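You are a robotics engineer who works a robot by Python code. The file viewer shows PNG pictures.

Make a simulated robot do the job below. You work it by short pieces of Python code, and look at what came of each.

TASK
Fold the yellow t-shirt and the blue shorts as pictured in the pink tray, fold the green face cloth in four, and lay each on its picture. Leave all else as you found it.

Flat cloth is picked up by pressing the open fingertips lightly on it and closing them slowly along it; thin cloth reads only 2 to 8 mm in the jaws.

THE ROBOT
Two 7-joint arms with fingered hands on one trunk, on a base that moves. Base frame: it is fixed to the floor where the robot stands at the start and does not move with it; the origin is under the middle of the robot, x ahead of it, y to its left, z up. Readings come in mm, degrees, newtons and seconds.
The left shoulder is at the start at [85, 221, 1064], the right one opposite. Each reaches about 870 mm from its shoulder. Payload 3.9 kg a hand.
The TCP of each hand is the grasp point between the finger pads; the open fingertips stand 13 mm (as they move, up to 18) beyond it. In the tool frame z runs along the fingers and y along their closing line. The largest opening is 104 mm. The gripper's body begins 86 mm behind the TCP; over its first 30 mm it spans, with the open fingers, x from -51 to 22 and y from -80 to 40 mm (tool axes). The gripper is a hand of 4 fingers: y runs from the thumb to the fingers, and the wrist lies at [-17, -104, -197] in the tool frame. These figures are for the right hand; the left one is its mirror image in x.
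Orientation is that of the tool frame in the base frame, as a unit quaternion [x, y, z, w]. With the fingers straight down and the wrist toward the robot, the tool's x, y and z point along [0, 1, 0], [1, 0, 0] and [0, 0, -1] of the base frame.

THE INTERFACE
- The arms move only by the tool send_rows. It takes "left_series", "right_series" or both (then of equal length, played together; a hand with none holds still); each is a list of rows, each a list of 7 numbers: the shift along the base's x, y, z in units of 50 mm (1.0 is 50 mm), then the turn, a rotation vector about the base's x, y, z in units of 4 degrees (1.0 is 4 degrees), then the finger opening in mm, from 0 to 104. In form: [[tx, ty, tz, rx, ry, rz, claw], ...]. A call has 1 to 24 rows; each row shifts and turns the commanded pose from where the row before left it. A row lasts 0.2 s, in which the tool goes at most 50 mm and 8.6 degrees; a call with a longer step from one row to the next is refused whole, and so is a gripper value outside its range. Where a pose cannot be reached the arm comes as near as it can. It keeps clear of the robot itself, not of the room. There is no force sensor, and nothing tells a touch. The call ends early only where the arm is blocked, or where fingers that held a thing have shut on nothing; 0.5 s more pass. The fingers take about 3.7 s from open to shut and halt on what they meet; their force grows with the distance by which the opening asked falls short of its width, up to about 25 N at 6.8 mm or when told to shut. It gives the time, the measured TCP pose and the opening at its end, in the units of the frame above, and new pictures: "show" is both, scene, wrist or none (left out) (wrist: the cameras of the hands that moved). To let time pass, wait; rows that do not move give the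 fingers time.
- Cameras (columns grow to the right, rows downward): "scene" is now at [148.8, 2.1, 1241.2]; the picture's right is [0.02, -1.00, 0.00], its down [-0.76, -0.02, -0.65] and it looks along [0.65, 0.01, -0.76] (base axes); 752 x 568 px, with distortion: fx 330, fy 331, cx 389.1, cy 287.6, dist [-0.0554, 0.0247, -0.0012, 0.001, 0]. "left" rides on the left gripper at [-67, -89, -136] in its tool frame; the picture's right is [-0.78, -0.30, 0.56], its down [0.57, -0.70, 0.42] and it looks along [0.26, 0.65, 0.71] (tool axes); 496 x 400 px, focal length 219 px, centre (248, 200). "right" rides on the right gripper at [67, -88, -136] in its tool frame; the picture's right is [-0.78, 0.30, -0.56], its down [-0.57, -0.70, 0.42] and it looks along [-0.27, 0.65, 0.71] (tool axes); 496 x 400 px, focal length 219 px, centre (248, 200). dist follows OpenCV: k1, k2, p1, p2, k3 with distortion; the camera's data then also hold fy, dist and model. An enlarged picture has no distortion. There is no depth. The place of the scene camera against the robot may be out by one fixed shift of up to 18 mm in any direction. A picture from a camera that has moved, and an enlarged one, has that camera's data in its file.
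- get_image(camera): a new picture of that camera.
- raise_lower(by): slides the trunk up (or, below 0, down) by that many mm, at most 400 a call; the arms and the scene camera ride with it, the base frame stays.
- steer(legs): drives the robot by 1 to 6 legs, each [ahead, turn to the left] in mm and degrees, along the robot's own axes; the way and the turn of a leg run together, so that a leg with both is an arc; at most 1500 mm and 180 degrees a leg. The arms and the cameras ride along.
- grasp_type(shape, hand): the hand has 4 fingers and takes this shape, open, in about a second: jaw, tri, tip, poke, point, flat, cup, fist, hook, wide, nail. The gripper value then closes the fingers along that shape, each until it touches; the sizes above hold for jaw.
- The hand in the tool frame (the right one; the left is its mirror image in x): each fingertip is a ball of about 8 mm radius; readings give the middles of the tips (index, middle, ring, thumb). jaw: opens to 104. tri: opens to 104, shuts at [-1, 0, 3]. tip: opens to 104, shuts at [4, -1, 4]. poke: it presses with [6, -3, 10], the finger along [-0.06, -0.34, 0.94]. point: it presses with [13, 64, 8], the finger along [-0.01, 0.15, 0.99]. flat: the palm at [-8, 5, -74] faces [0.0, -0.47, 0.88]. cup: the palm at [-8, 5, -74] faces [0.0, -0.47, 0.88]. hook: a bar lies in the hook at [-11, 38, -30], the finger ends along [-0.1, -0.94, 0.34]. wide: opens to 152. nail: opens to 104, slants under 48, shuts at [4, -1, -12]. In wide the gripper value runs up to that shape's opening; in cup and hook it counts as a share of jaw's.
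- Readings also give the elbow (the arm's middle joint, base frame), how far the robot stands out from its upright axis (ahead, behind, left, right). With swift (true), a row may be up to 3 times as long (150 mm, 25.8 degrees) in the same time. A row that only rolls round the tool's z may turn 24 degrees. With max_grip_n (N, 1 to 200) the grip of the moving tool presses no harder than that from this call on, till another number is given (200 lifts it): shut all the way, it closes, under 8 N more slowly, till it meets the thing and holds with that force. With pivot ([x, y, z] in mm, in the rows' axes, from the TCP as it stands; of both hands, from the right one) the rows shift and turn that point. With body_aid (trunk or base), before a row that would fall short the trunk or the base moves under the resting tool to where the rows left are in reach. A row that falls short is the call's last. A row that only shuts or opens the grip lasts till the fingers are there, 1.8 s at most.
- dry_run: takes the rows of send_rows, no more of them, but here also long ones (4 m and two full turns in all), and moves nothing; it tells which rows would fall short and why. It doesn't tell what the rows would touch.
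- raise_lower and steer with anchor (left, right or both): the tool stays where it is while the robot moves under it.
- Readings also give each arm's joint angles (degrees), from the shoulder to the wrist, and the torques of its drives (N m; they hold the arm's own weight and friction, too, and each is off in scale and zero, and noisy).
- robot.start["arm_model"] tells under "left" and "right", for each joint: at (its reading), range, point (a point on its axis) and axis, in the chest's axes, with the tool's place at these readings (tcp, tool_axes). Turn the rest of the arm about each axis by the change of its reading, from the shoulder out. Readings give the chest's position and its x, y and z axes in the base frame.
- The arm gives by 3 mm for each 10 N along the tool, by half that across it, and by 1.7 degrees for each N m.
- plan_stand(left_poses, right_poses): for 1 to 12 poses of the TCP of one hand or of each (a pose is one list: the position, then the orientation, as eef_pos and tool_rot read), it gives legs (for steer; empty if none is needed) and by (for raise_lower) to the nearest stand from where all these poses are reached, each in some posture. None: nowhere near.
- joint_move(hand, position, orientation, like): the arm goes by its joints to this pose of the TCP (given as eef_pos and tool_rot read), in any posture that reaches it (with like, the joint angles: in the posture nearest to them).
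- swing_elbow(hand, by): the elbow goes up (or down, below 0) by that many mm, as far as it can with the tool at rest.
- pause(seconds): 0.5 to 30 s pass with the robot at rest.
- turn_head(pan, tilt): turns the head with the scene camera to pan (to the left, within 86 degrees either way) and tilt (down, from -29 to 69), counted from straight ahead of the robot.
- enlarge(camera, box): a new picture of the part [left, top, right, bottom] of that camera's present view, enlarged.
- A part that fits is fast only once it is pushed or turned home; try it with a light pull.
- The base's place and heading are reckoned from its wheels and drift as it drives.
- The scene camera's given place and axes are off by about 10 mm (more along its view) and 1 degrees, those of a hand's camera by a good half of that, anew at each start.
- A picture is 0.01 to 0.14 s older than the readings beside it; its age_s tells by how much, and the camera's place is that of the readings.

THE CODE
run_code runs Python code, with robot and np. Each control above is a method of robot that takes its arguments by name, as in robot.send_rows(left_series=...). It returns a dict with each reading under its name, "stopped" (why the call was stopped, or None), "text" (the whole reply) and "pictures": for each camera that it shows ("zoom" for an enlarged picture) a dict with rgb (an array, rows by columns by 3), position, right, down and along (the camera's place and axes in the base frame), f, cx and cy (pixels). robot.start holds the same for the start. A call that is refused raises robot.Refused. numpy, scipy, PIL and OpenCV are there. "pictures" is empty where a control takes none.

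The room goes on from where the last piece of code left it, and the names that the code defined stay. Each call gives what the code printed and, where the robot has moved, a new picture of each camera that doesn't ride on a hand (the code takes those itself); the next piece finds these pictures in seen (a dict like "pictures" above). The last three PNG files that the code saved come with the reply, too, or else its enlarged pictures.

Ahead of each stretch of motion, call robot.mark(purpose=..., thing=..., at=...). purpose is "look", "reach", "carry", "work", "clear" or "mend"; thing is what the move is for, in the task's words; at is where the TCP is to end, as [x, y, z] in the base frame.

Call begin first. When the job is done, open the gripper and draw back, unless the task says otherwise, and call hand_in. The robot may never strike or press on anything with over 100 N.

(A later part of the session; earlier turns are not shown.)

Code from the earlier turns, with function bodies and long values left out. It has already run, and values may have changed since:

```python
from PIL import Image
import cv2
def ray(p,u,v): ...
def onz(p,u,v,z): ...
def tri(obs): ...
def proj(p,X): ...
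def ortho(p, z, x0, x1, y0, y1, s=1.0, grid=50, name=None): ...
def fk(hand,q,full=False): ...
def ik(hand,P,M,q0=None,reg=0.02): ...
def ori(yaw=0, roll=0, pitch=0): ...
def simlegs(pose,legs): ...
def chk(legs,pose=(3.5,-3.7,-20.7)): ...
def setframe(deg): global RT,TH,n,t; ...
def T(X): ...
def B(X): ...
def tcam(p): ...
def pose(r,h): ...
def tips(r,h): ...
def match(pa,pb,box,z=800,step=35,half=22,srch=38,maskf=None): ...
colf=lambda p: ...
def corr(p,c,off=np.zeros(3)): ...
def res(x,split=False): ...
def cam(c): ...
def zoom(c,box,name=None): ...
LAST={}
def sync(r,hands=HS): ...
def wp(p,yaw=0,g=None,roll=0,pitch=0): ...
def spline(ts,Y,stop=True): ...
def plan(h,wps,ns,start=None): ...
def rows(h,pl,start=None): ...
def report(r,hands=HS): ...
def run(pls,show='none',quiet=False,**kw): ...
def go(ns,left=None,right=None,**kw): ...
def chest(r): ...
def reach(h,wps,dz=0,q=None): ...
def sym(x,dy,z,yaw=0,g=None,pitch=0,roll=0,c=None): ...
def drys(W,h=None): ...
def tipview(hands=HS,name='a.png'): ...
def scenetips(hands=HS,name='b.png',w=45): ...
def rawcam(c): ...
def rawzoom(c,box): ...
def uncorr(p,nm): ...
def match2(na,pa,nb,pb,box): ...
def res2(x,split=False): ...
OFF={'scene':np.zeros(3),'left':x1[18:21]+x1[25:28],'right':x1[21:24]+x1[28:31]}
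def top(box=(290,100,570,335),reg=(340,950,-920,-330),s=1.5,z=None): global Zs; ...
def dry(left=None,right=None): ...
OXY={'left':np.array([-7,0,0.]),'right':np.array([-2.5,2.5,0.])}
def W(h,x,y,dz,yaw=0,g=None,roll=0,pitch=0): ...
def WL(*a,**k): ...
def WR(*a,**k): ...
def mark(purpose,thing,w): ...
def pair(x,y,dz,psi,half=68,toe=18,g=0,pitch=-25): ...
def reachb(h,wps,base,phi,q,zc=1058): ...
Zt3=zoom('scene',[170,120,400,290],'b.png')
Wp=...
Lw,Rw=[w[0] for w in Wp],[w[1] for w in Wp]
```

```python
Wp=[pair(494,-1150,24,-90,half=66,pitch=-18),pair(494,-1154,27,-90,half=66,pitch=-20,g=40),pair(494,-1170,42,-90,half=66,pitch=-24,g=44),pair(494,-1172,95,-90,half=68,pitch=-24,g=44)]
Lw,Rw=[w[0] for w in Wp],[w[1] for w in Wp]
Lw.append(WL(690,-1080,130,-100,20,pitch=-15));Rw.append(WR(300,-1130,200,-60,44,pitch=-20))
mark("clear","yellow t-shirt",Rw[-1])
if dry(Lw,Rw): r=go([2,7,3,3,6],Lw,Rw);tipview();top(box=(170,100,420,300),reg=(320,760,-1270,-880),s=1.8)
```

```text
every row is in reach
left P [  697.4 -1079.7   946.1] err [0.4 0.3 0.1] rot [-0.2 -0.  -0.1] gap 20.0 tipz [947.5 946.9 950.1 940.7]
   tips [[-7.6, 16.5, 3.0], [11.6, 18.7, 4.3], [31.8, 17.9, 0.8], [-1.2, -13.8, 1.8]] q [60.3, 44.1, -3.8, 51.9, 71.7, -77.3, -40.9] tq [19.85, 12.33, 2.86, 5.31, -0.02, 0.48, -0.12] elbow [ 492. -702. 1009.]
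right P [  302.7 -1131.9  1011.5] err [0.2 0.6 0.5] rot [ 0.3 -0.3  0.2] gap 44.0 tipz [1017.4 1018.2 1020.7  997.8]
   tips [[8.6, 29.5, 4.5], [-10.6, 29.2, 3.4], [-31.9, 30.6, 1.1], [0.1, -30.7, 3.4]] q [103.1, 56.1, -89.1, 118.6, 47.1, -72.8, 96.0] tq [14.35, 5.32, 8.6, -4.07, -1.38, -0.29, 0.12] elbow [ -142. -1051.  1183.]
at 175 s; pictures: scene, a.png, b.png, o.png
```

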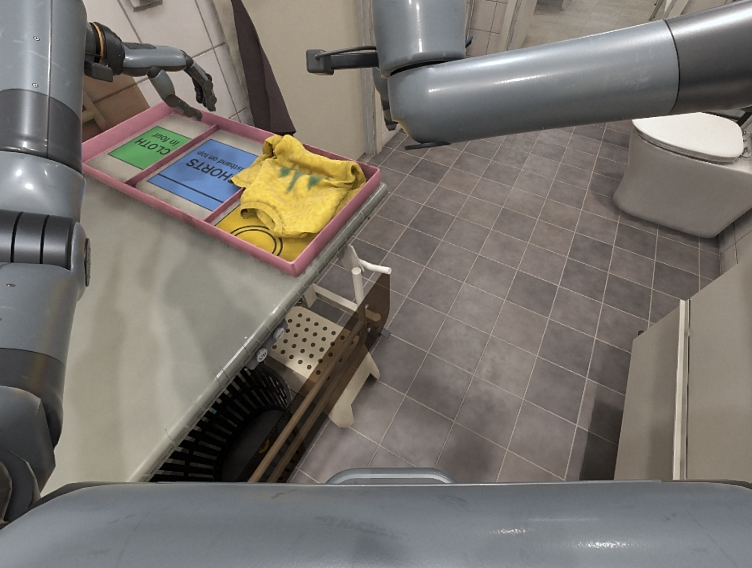

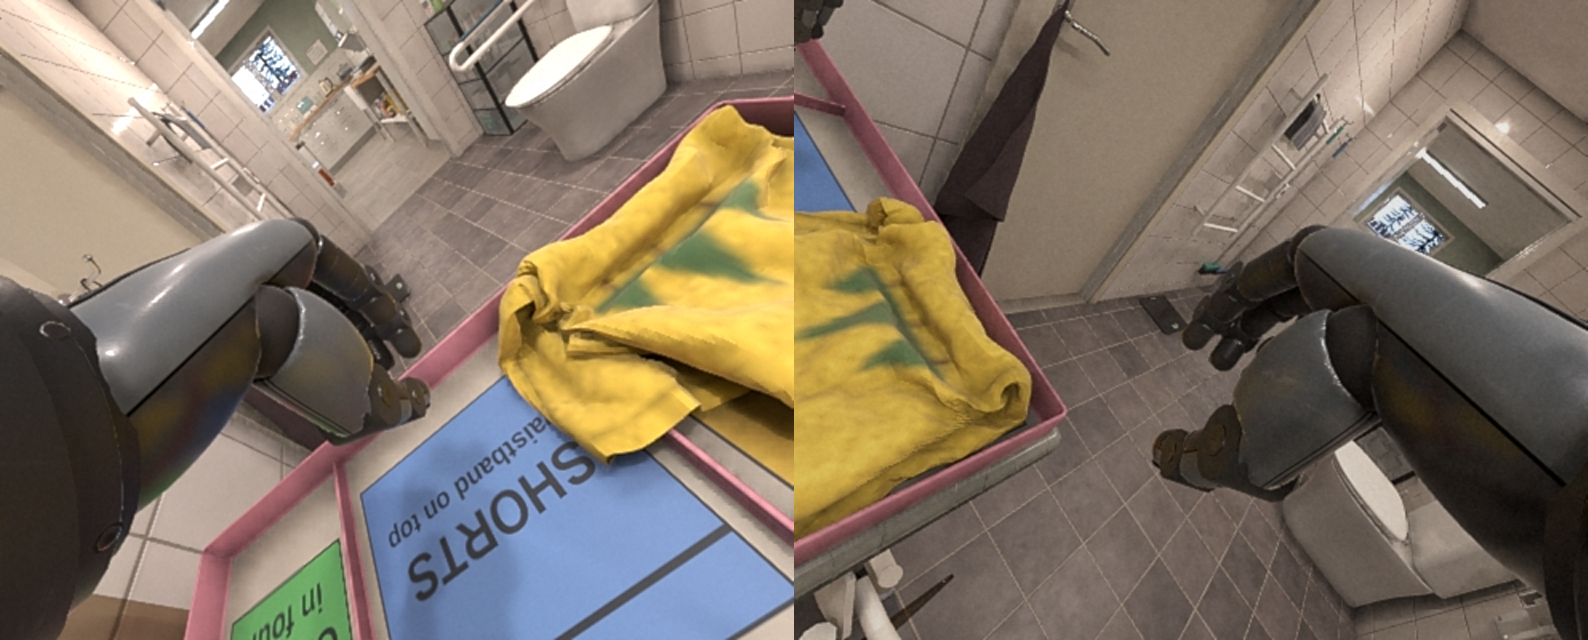

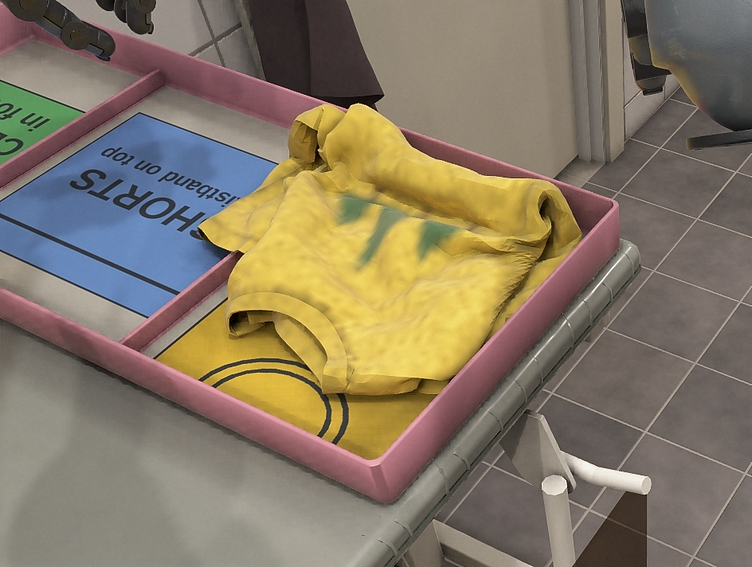

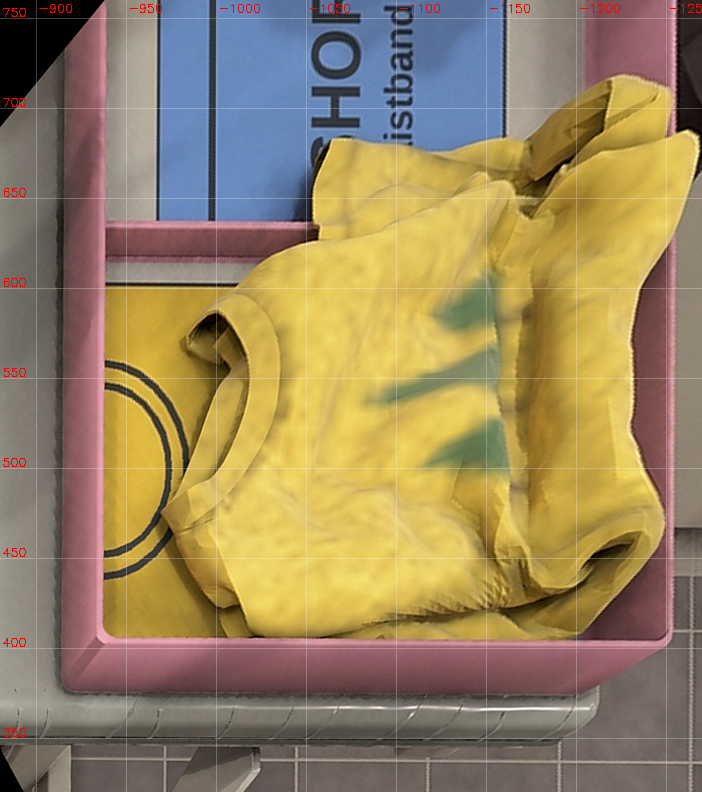

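```python
ZL=zoom('left',[290,40,496,310],'left.png');ZR=zoom('right',[0,100,200,370],'right.png');Zs=zoom('scene',[215,120,395,255],'b.png')
def sweep(cams,x0,x1,y0,y1,zs,s=1.0,win=11):
    best=None
    def hp(I):
        g=np.log(I[...,1].astype(np.float32)+20);d=cv2.GaussianBlur(g,(0,0),1.0)-cv2.GaussianBlur(g,(0,0),5);return d
    S=[]
    for z in zs:
        ims=[hp(ortho(c,z,x0,x1,y0,y1,s=s,grid=0)) for c in cams];sc=0;k=0
        bl=lambda a: cv2.GaussianBlur(a,(0,0),win/2)
        for i in range(len(ims)):
            for j in range(i):
                a,b=ims[i],ims[j];sc=sc+bl(a*b)/np.sqrt(bl(a*a)*bl(b*b)+1e-8);k+=1
        S.append(sc/k)
    S=np.array(S);return np.array(zs)[S.argmax(0)],S.max(0)
H,C=sweep([ZL,ZR,Zs],370,700,-1230,-920,np.arange(796,890,2))
np.set_printoptions(linewidth=200)
print('t',[-920-c for c in range(20,310,20)])
for r_ in range(10,330,20): print(700-r_,' '.join(f'{H[r_,c]:4.0f}' if C[r_,c]>0.3 else '   .' for c in range(20,310,20)))
```

```text
t [-940, -960, -980, -1000, -1020, -1040, -1060, -1080, -1100, -1120, -1140, -1160, -1180, -1200, -1220]
690    .    .    .    .  852    .    .    .  800  800    .    .  842    .    .
670    .    .    .    .    .    .    .    .    .    .  842    .  842    .    .
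650    .    .    .  862    .    .    .    .    .    .    .    .    .    .    .
630    .    .    .    .    .    .    .    .    .  806    .  822    .    .    .
610    .    .    .    .    .    .    .    .    .  796    .    .  800    .    .
590    .    .    .    .    .    .    .    .    .  814    .  798  878    .  798
570    .    .    .    .    .    .    .  856  856    .  808  884  796    .    .
550    .    .    .    .    .    .    .  832  808    .  844  870    .    .    .
530    .    .    .    .    .    .    .  860    .    .  862  836  818    .    .
510    .    .    .    .    .    .    .  864  818  814  860  802  858  796    .
490    .    .    .    .    .    .    .    .  866  826  866  874  812    .  816
470    .    .    .    .    .    .    .  804  866  864  870  802  884    .    .
450    .    .    .    .    .    .    .  860  828    .  852    .  858  862    .
430    .    .    .    .    .    .    .    .  848    .    .    .    .    .    .
410    .    .    .    .    .    .    .    .  846    .    .  870  838  810    .
390    .    .    .    .    .    .    .    .    .  848    .    .  830    .    .
at 175 s; pictures: left.png, right.png, b.png
```

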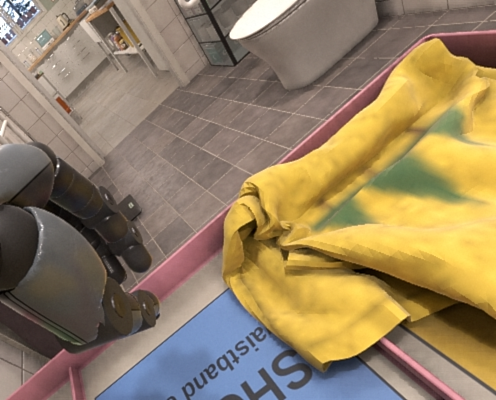

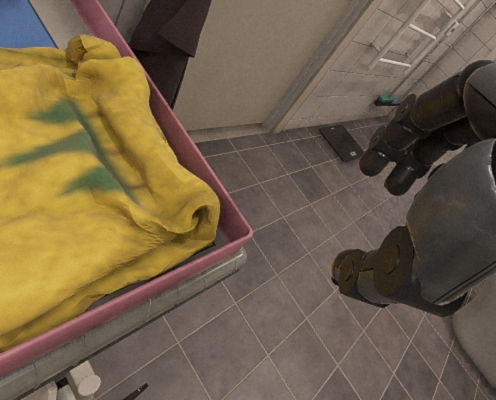

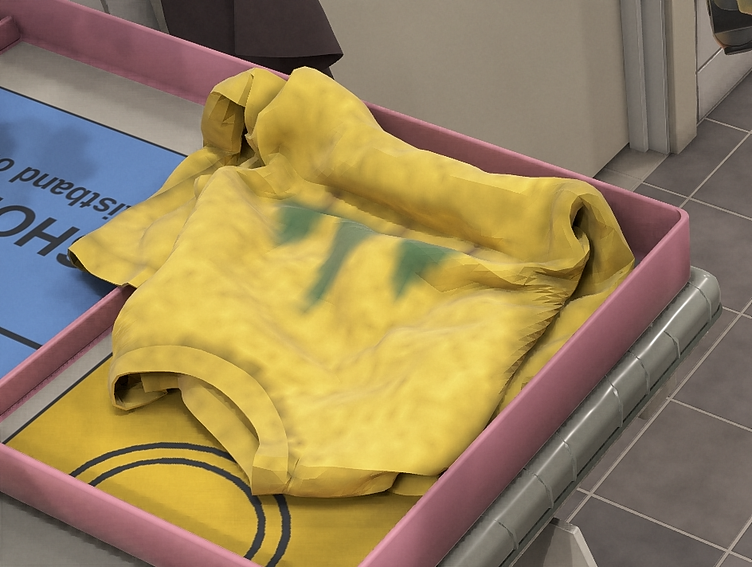

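```python
print('mid tree',tri([(Zs,308,310),(ZR,5,163),(ZL,487,196)]))
print('right tree',tri([(Zs,400,297),(ZR,62,191)]))
print('left tree',tri([(Zs,285,245),(ZR,33,120)]))
print('roll hole',tri([(Zs,581,215),(ZR,203,215)]))
print('lobe tip',tri([(Zs,70,252),(ZL,324,371)]))
print('left roll',tri([(Zs,250,70),(ZL,247,183),(ZR,82,37)]))
print('tray corner',tri([(Zs,686,212),(ZR,251,234)]))
ortho(Zs,845,350,720,-1250,-900,s=2,grid=50,name='o.png');
```

```text
mid tree (array([  499.16, -1059.41,   836.23]), [4.1, 2.8, 2.1])
right tree (array([  459.69, -1078.39,   843.85]), [1.6, 1.6])
left tree (array([  534.72, -1085.31,   841.1 ]), [2.5, 2.5])
roll hole (array([  389.49, -1136.81,   877.64]), [3.0, 3.0])
lobe tip (array([  642.15, -1040.58,   830.77]), [1.3, 1.3])
left roll (array([  585.65, -1136.13,   894.51]), [2.1, 10.5, 10.3])
tray corner (array([  359.06, -1175.91,   864.68]), [0.3, 0.3])
at 175 s; pictures: o.png
```

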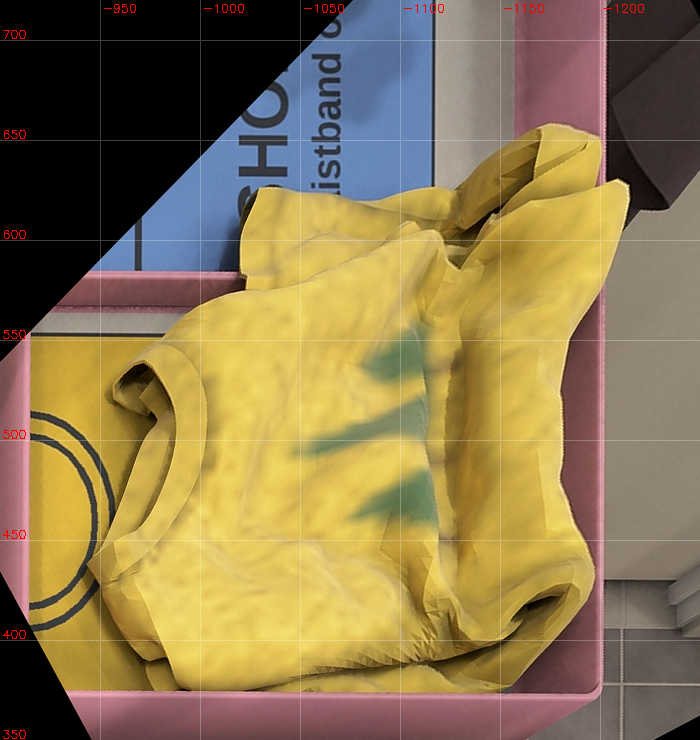

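```python
OFF0={k:v.copy() for k,v in OFF.items()};OXY0={k:v.copy() for k,v in OXY.items()}
def reheading():
    c,A=chest(LAST['r'])
    for k in OFF: OFF[k]=A@OFF0[k]
    for k in OXY: OXY[k]=A@OXY0[k]*[1,1,0]
reheading()
Lw=[WL(560,-1010,90,-95,8,pitch=-16),WL(505,-1018,60,-92,8,pitch=-14),WL(505,-1018,17,-92,8,pitch=-14),WL(505,-1010,16,-92,8,pitch=-14),WL(505,-1002,16,-92,8,pitch=-14)]
Rw=[WR(440,-1120,130,-25,90,roll=-12,pitch=-8),WR(490,-1118,75,-10,100,roll=-22),WR(490,-1122,38,-10,100,roll=-22),WR(490,-1148,30,-10,100,roll=-22),WR(490,-1168,20,-10,100,roll=-22)]
mark("work","yellow t-shirt",Rw[-1])
ok=dry(Lw,Rw);reach('left',Lw);reach('right',Rw)
```

```text
every row is in reach
left [  563. -1016.   906.] q [ 26.  38.   5. 107.  59. -79. -13.] err 0 0.0 elbow [ 456. -604.  872.]
left [  508. -1024.   876.] q [ 22.  34.  -2. 114.  48. -78.  -4.] err 0 0.0 elbow [ 434. -598.  848.]
left [  508. -1024.   833.] q [ 18.  32.  -3. 113.  46. -73.  -7.] err 0 0.0 elbow [ 421. -585.  835.]
left [  508. -1016.   832.] q [ 16.  32.  -3. 114.  46. -73.  -7.] err 0 0.0 elbow [ 420. -578.  833.]
left [  508. -1008.   832.] q [ 15.  33.  -2. 116.  47. -73.  -7.] err 0 0.0 elbow [ 419. -571.  832.]
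right [  439. -1123.   941.] q [101.  31. -90.  85.  63. -51.  50.] err 0 0.0 elbow [  -22. -1037.  1147.]
right [  489. -1121.   886.] q [100.  14. -92.  64.  70. -48.  26.] err 0 0.0 elbow [  49. -998. 1114.]
right [  489. -1125.   849.] q [ 97.  12. -95.  62.  67. -45.  27.] err 0 0.0 elbow [  52. -998. 1094.]
right [  489. -1151.   841.] q [ 95.  10. -94.  55.  70. -43.  21.] err 0 0.0 elbow [  58. -993. 1083.]
right [  489. -1171.   831.] q [ 94.   7. -94.  48.  73. -41.  16.] err 0 0.0 elbow [  65. -986. 1071.]
at 175 s; pictures: scene
```

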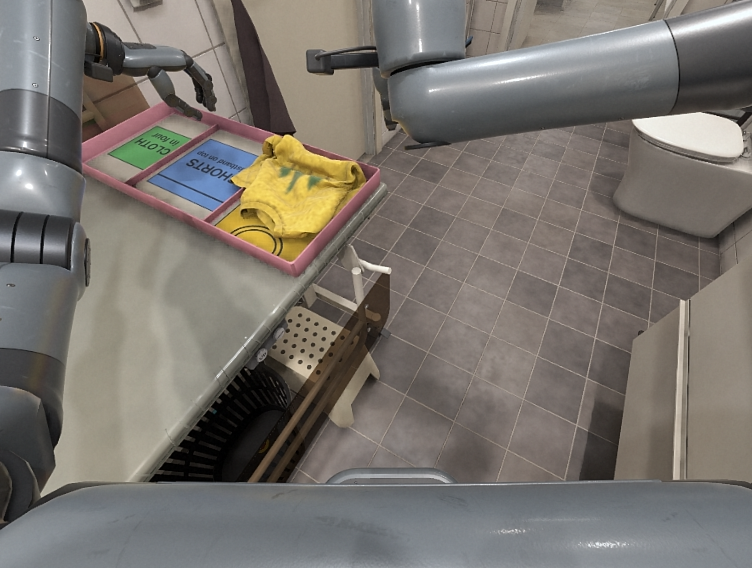

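```python
mark("reach","yellow t-shirt",Lw[2])
r=robot.swing_elbow(hand='left',by=80);LAST['r']=r;print(r['stopped'],T(r['left_elbow']),r['left_joint angles'])
reach('left',Lw)
if dry(Lw,Rw): r=go([6,4],Lw[:2],Rw[:2]);tipview()
```

```text
None [ 516.69 -660.74 1089.2 ] [74.5, 63.9, -57.1, 51.8, 118.5, -57.7, -43.1]
left [  563. -1016.   906.] q [ 62.  92. -64. 110.  99. -29.  -2.] err 0 0.0 elbow [ 526. -521. 1114.]
left [  508. -1024.   876.] q [ 56.  89. -63. 118.  70. -29.  26.] err 0 0.0 elbow [ 529. -527. 1093.]
left [  508. -1024.   833.] q [ 51.  86. -64. 116.  62. -25.  29.] err 0 0.0 elbow [ 531. -532. 1072.]
left [  508. -1016.   832.] q [ 50.  87. -64. 118.  62. -25.  30.] err 0 0.0 elbow [ 530. -524. 1076.]
left [  508. -1008.   832.] q [ 49.  89. -64. 119.  61. -24.  30.] err 0 0.0 elbow [ 528. -517. 1080.]
every row is in reach
left P [  508.4 -1023.6   876.1] err [0.  0.5 0.1] rot [-0.  -0.1  0.1] gap 7.8 tipz [874.9 874.9 878.  869.8]
   tips [[-8.1, 11.3, 4.0], [11.2, 12.0, 4.3], [30.3, 12.4, 1.2], [1.1, -13.0, 3.2]] q [62.7, 90.1, -71.7, 118.8, 69.7, -26.2, 27.8] tq [12.64, 8.61, 6.51, -0.46, -1.09, 0.82, -0.17] elbow [ 528. -529. 1107.]
right P [  488.8 -1120.8   886.5] err [-0.2  0.6  0.5] rot [0.3 0.1 0.1] gap 99.3 tipz [878.7 886.5 898.9 885.1]
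   tips [[12.3, 57.0, 3.4], [-10.6, 58.9, 4.1], [-34.7, 56.7, 0.4], [-0.1, -59.0, 1.7]] q [101.9, 13.9, -95.2, 63.9, 73.2, -46.2, 26.3] tq [16.79, 10.3, 6.56, -4.36, -1.28, 0.36, 0.22] elbow [  50. -996. 1122.]
at 179 s; pictures: scene, a.png
```

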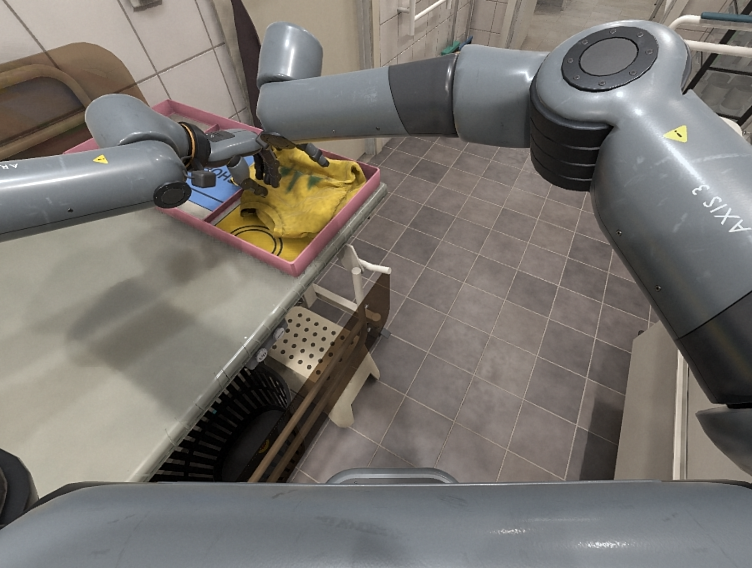

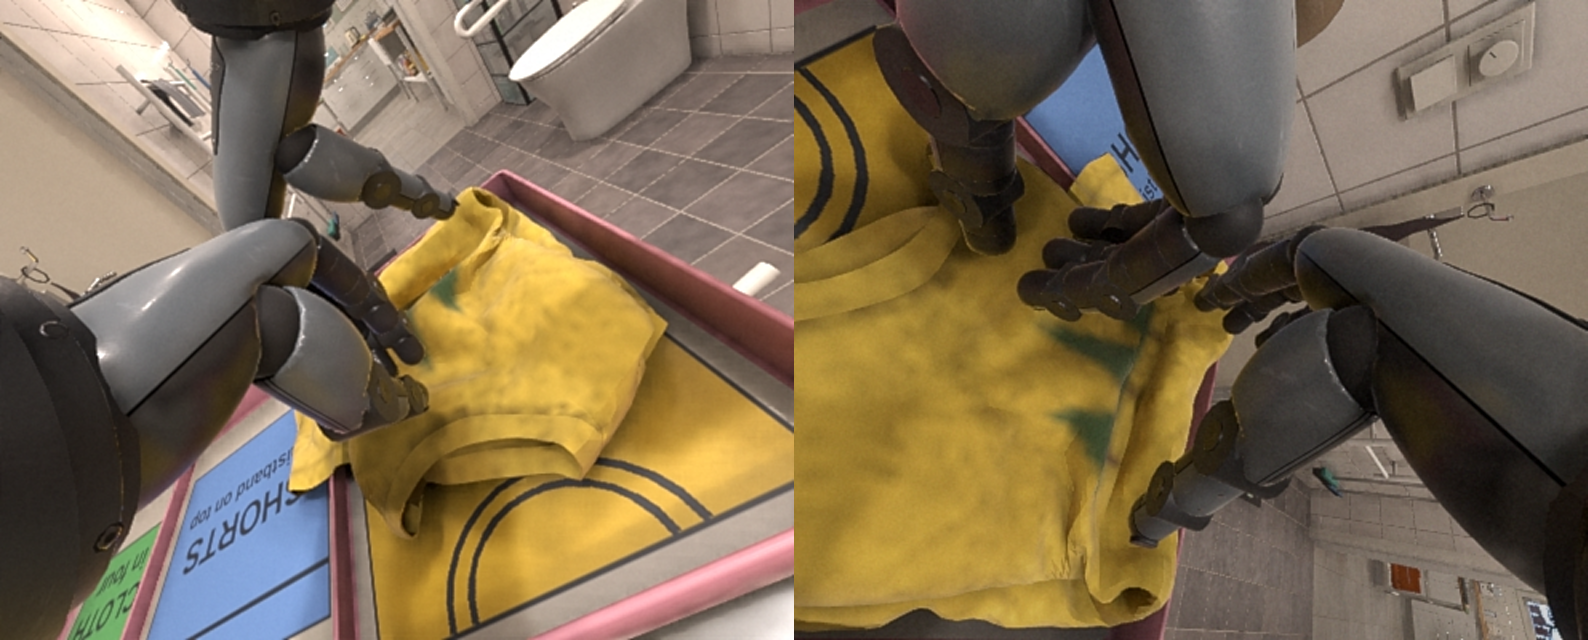

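```python
Lw=[WL(503,-1030,15,-92,8,pitch=-12),WL(503,-1022,14,-92,8,pitch=-12),WL(503,-1012,14,-92,8,pitch=-12)]
Rw=[WR(490,-1122,36,-10,100,roll=-22),WR(490,-1148,28,-10,100,roll=-22),WR(490,-1168,18,-10,100,roll=-22)]
mark("work","yellow t-shirt",Rw[-1])
r=go([4,3,4],Lw,Rw);tipview();top(box=(170,100,420,300),reg=(320,760,-1270,-880),s=1.8);
```

```text
left P [  506.8 -1017.4   830.2] err [0.4 0.7 0.2] rot [-0.1  0.3  0.2] gap 7.8 tipz [828.7 828.5 831.5 824.1]
   tips [[-8.1, 11.3, 4.0], [11.2, 12.0, 4.3], [30.3, 12.4, 1.2], [-0.3, -13.6, 3.3]] q [58.0, 87.3, -72.8, 117.3, 63.4, -24.7, 30.5] tq [13.42, 8.8, 7.04, -0.02, -0.99, 0.58, 0.01] elbow [ 530. -534. 1089.]
right P [  489.7 -1171.2   830.7] err [0.7 0.2 1.7] rot [ 0.1 -0.2  0.2] gap 99.3 tipz [823.2 831.1 844.6 828.9]
   tips [[12.3, 57.0, 3.4], [-10.6, 58.9, 4.1], [-35.9, 57.7, -0.3], [-0.1, -59.0, 1.7]] q [94.3, 7.4, -95.4, 47.9, 74.7, -40.4, 15.6] tq [16.14, 9.18, 4.23, -4.04, -0.93, 0.03, 0.28] elbow [  66. -985. 1074.]
at 182 s; pictures: scene, a.png, b.png, o.png
```

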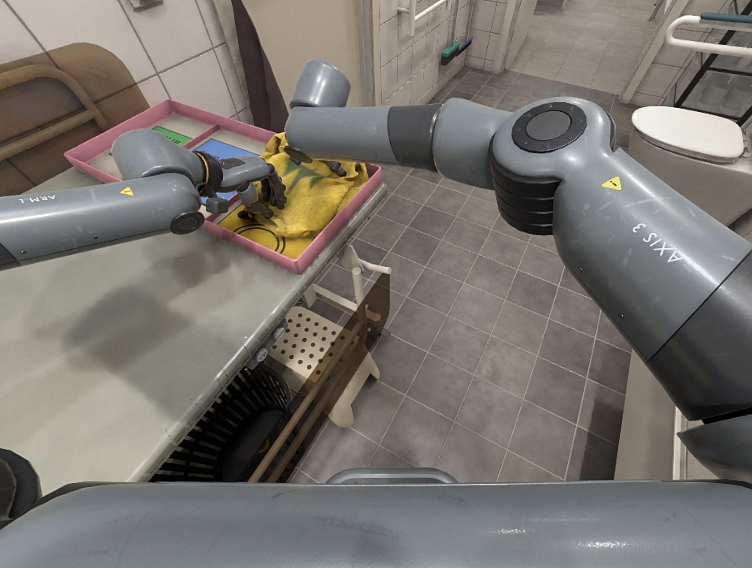

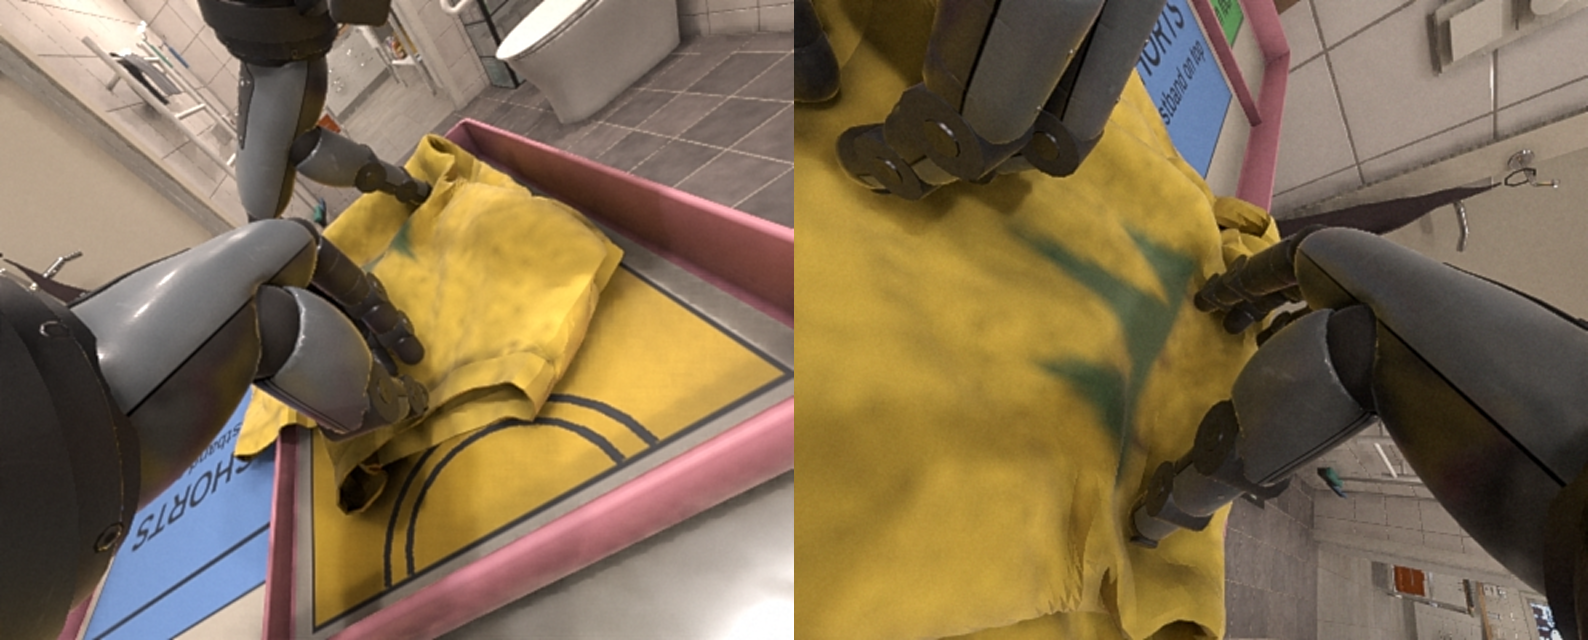

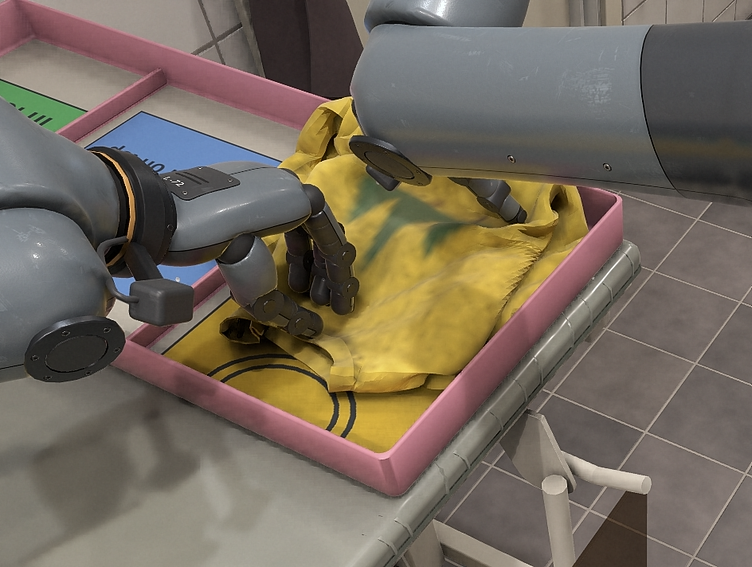

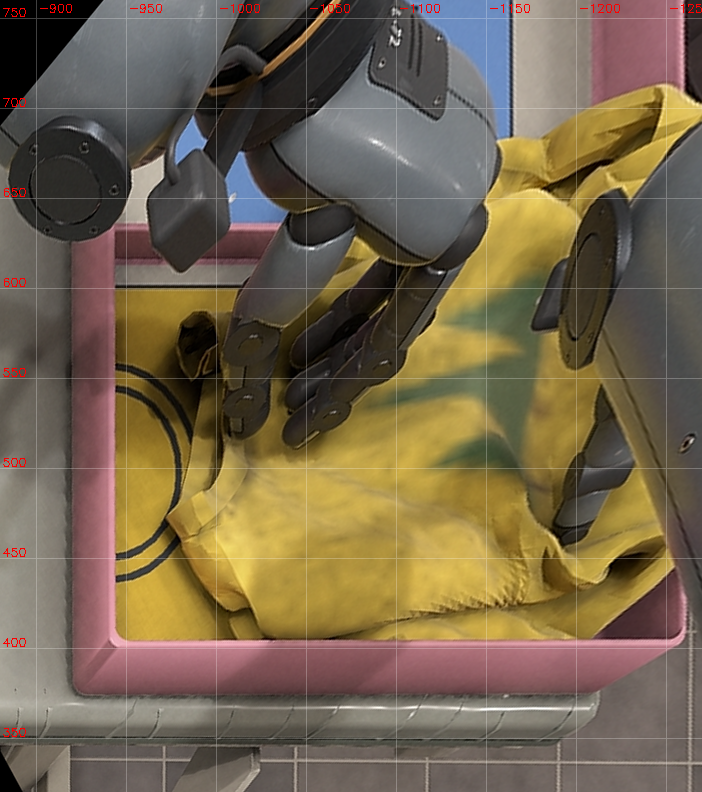

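```python
Lw=[WL(503,-1010,6,-92,8,pitch=-8),WL(503,-982,6,-92,8,pitch=-8)]
Rw=[WR(490,-1163,15,-10,100,roll=-18),WR(490,-1138,14,-10,100,roll=-14)]
mark("work","yellow t-shirt",Rw[-1])
r=go([2,5],Lw,Rw)
Lw=[WL(508,-982,70,-92,8,pitch=-8),WL(640,-1010,100,-70,40,pitch=-4)]
Rw=[WR(488,-1138,80,-12,100,roll=-14),WR(330,-1150,170,-45,70,roll=-6,pitch=-12)]
if dry(Lw,Rw): r=go([3,6],Lw,Rw,quiet=True);tipview();top(box=(170,100,420,300),reg=(320,760,-1270,-880),s=1.8);
```

```text
left P [ 506.4 -988.4  824.3] err [ 0.  -0.3  2.3] rot [-0.3 -0.3 -0.3] gap 6.4 tipz [821.9 821.8 825.1 819.8]
   tips [[-8.1, 11.3, 4.0], [11.2, 12.0, 4.3], [30.3, 12.4, 1.2], [-0.6, -11.3, 2.9]] q [58.3, 91.2, -73.5, 120.9, 67.7, -27.1, 27.0] tq [9.58, 8.63, 5.26, 0.05, -0.66, -0.07, -0.14] elbow [ 526. -519. 1100.]
right P [  488.8 -1142.    825.5] err [-0.2 -0.6  0.5] rot [-0.1 -0.3 -0.2] gap 99.5 tipz [819.5 824.4 833.9 823.6]
   tips [[12.3, 57.0, 3.4], [-10.6, 58.9, 4.1], [-34.8, 57.9, 0.3], [-0.1, -59.0, 1.7]] q [94.3, 9.8, -93.5, 52.7, 80.1, -40.6, 16.8] tq [17.97, 8.24, 6.0, -3.69, -0.93, 0.35, 0.14] elbow [  57. -993. 1078.]
every row is in reach
at 187 s; pictures: scene, a.png, b.png, o.png
```

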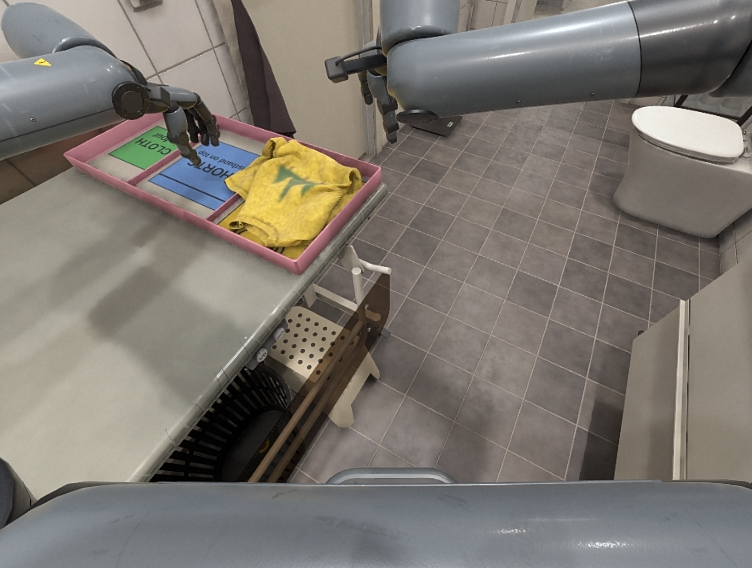

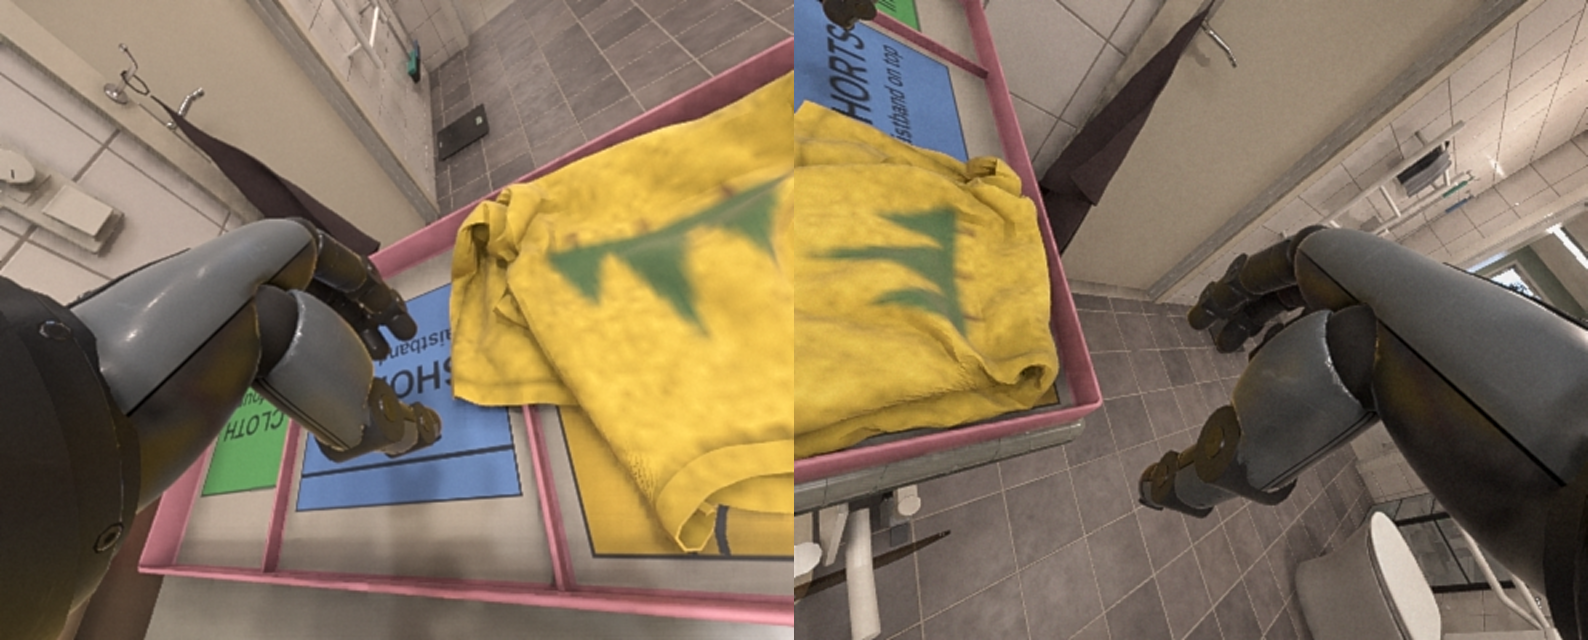

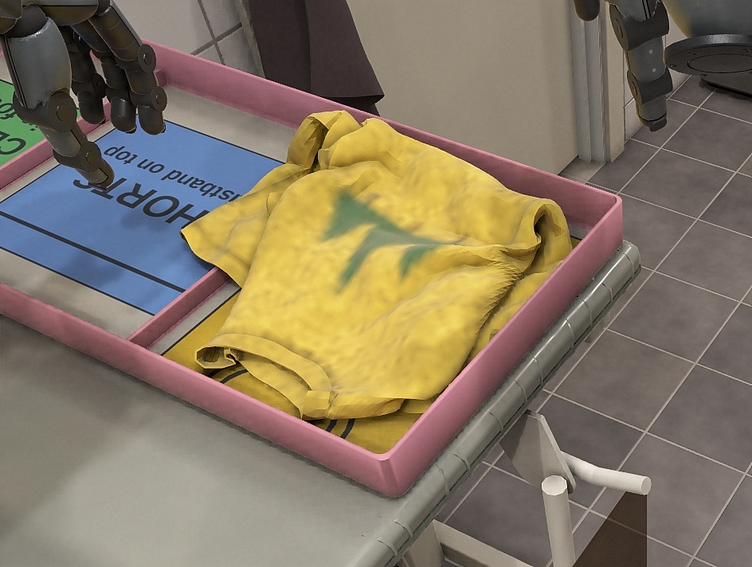

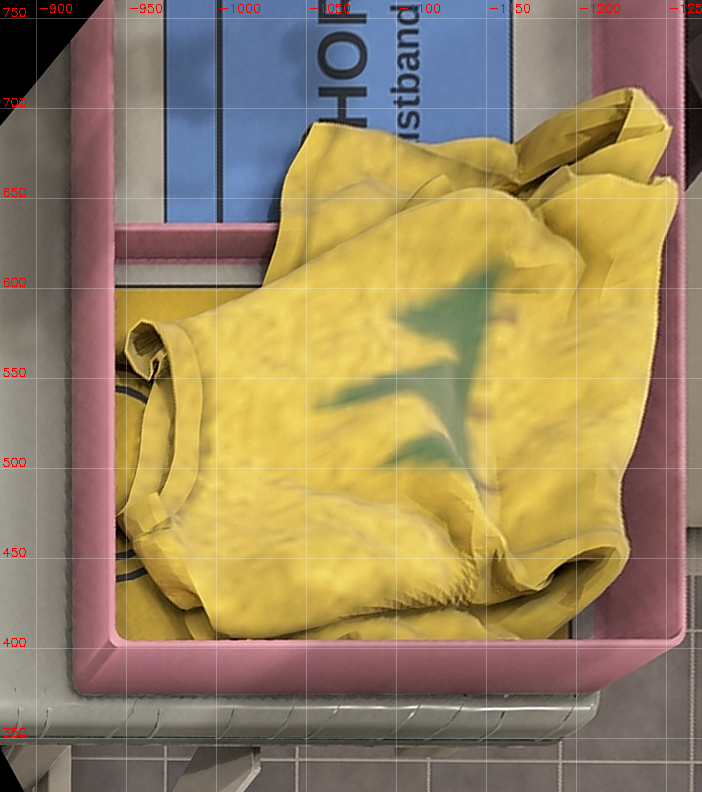

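```python
ZL=zoom('left',[230,70,496,385],'left.png')
a=ortho(ZL,800,450,760,-1240,-890,s=2,grid=50);b=ortho(ZL,824,450,760,-1240,-890,s=2,grid=50)
Image.fromarray(np.hstack([a,b])).save('o.png')
L=LAST['left']
print('lobe tip',tri([(Zs,182,231),(L,453/1.6,395/1.6)]),'roll end',tri([(Zs,345,112),(L,497/1.6,200/1.6)]),'mid tree',tri([(Zs,336,292),(L,706/1.6,338/1.6)]))
print('divider top',tri([(Zs,131,338),(L,563/1.6,590/1.6)]))
```

```text
lobe tip (array([  656.78, -1033.06,   827.23]), [1.2, 1.2]) roll end (array([  585.53, -1157.78,   875.64]), [2.2, 2.2]) mid tree (array([  505.75, -1030.73,   831.39]), [1.4, 1.4])
divider top (array([ 599.51, -924.26,  833.48]), [6.2, 6.2])
at 187 s; pictures: left.png, o.png
```

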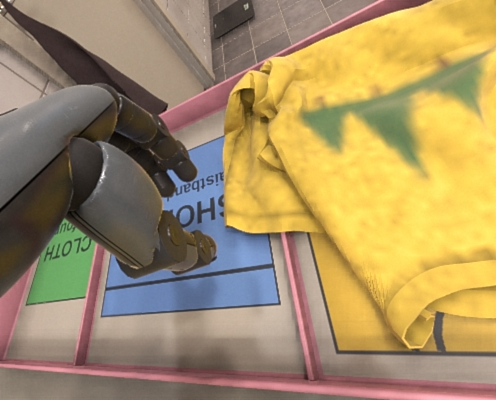

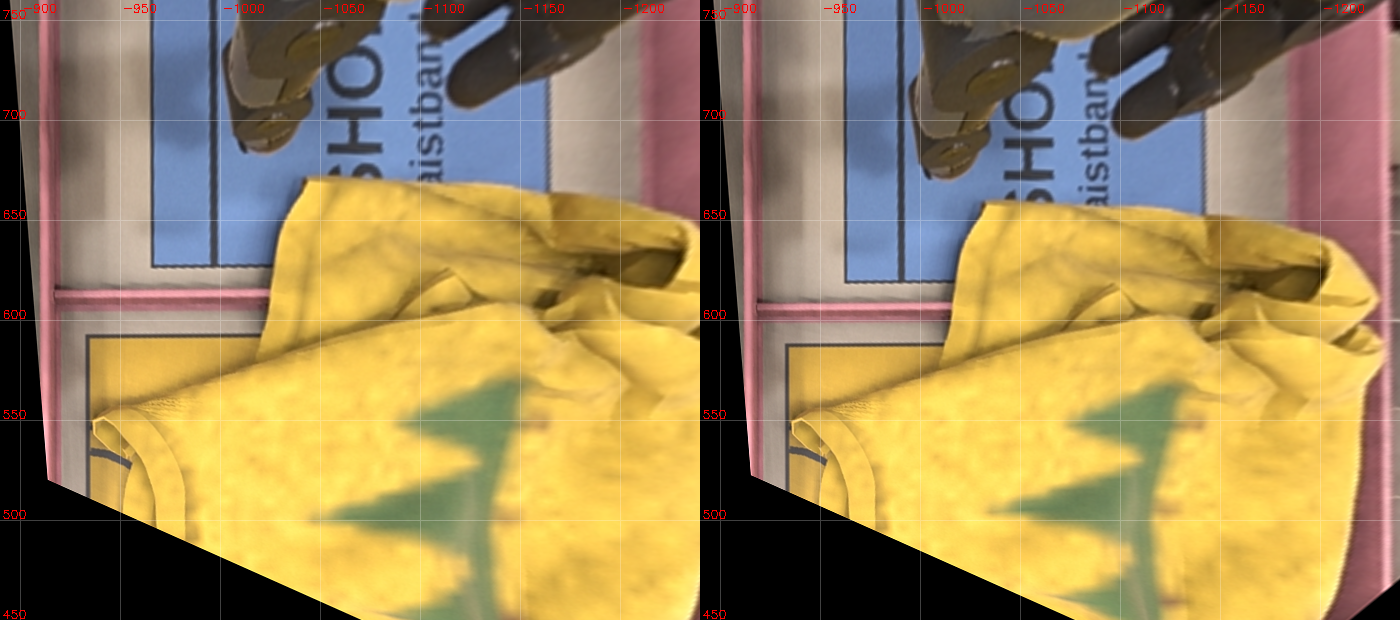

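```python
k=dict(g=104,pitch=20)
Lw=[WL(638,-1080,62,-8,**k),WL(626,-1084,26,-6,**k),WL(578,-1084,27,-6,**k),WL(569,-1084,43,-6,**k),WL(546,-1084,44,-6,**k),WL(538,-1084,33,-6,**k)]
mark("work","yellow t-shirt",Lw[-1])
ok=dry(Lw);reach('left',Lw)
if ok: r=go([14,3],Lw[:2]);tipview(['left']);top(box=(170,100,420,300),reg=(320,760,-1270,-880),s=1.8);
```

```text
every row is in reach
left [  641. -1086.   878.] q [ 84.  48. -79.  52.  81. -83.  75.] err 0 0.0 elbow [ 476. -740. 1094.]
left [  629. -1090.   842.] q [ 82.  47. -80.  54.  80. -80.  80.] err 0 0.0 elbow [ 477. -740. 1079.]
left [  581. -1090.   843.] q [ 81.  51. -80.  68.  79. -83.  90.] err 0 0.0 elbow [ 487. -724. 1085.]
left [  572. -1090.   859.] q [ 83.  52. -79.  70.  79. -84.  91.] err 0 0.0 elbow [ 488. -722. 1092.]
left [  549. -1090.   860.] q [ 83.  53. -79.  75.  79. -85.  95.] err 0 0.0 elbow [ 490. -719. 1094.]
left [  541. -1090.   849.] q [ 82.  53. -80.  76.  79. -85.  97.] err 0 0.0 elbow [ 490. -719. 1090.]
left P [  630.  -1089.    842.5] err [0.6 1.1 0.5] rot [ 0.1  0.  -0.1] gap 100.2 tipz [820.8 818.6 822.8 862.3]
   tips [[-11.7, 58.2, 1.9], [11.8, 59.9, 3.6], [35.6, 59.8, -0.8], [-0.3, -59.3, 0.6]] q [80.6, 47.2, -78.1, 54.5, 78.1, -81.1, 80.1] tq [20.31, 8.71, 4.67, -0.63, -1.5, 0.11, -0.13] elbow [ 478. -739. 1077.]
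at 191 s; pictures: scene, a.png, b.png, o.png
```

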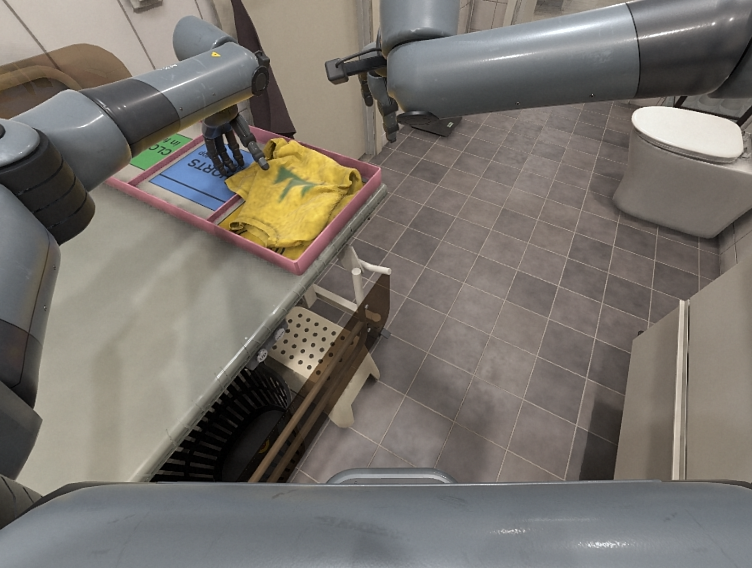

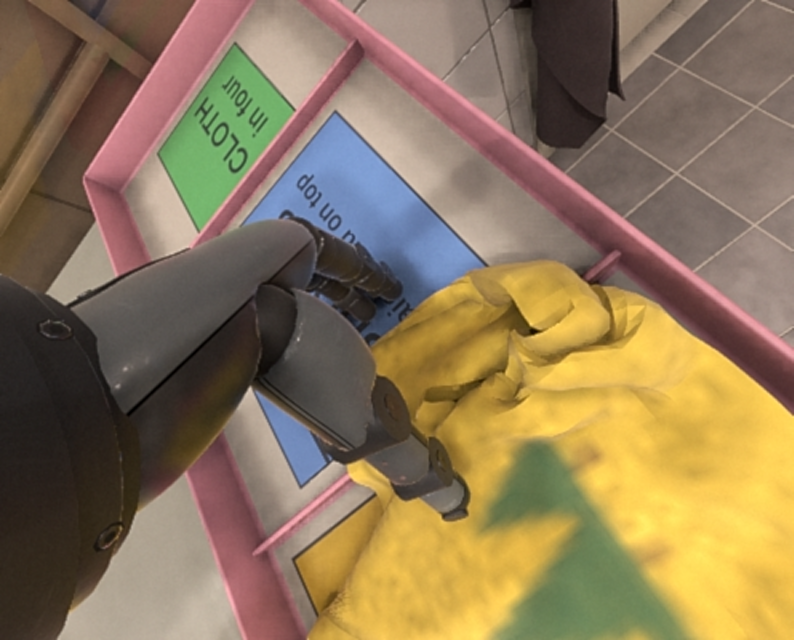

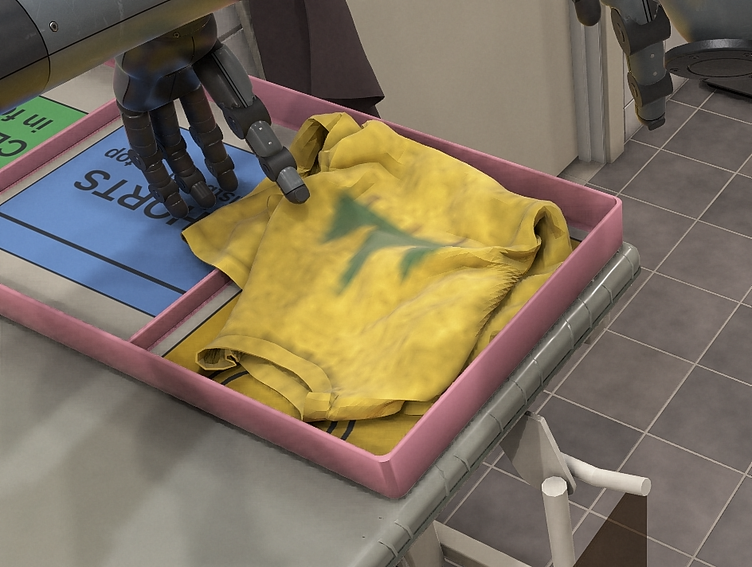

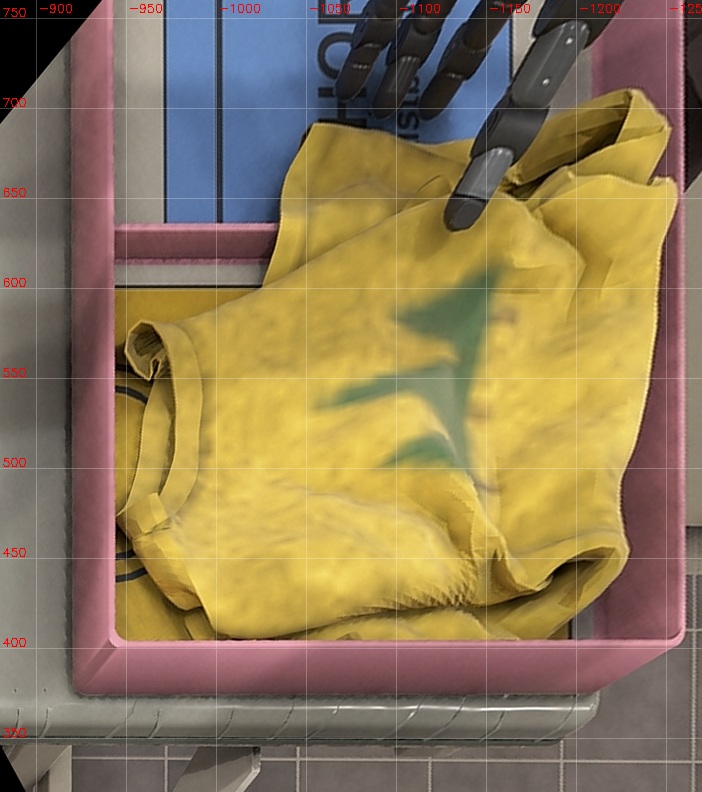

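```python
Lw=[WL(582,-1086,27,-6,**k),WL(571,-1086,43,-6,**k),WL(543,-1086,45,-6,**k)]
r=go([4,2,3],Lw);tipview(['left']);top(box=(170,100,420,300),reg=(320,760,-1270,-880),s=1.8);
```

```text
left P [  546.8 -1091.2   861.9] err [0.5 1.  0.9] rot [ 0.1 -0.1 -0.3] gap 101.1 tipz [840.2 838.1 842.3 881.6]
   tips [[-11.7, 58.2, 1.9], [11.8, 59.9, 3.6], [35.6, 59.8, -0.8], [-0.3, -59.3, 0.6]] q [81.9, 52.5, -77.3, 75.2, 77.9, -86.6, 95.0] tq [19.36, 7.75, 6.19, -0.68, -1.43, -0.04, -0.21] elbow [ 490. -720. 1091.]
at 193 s; pictures: scene, a.png, b.png, o.png
```

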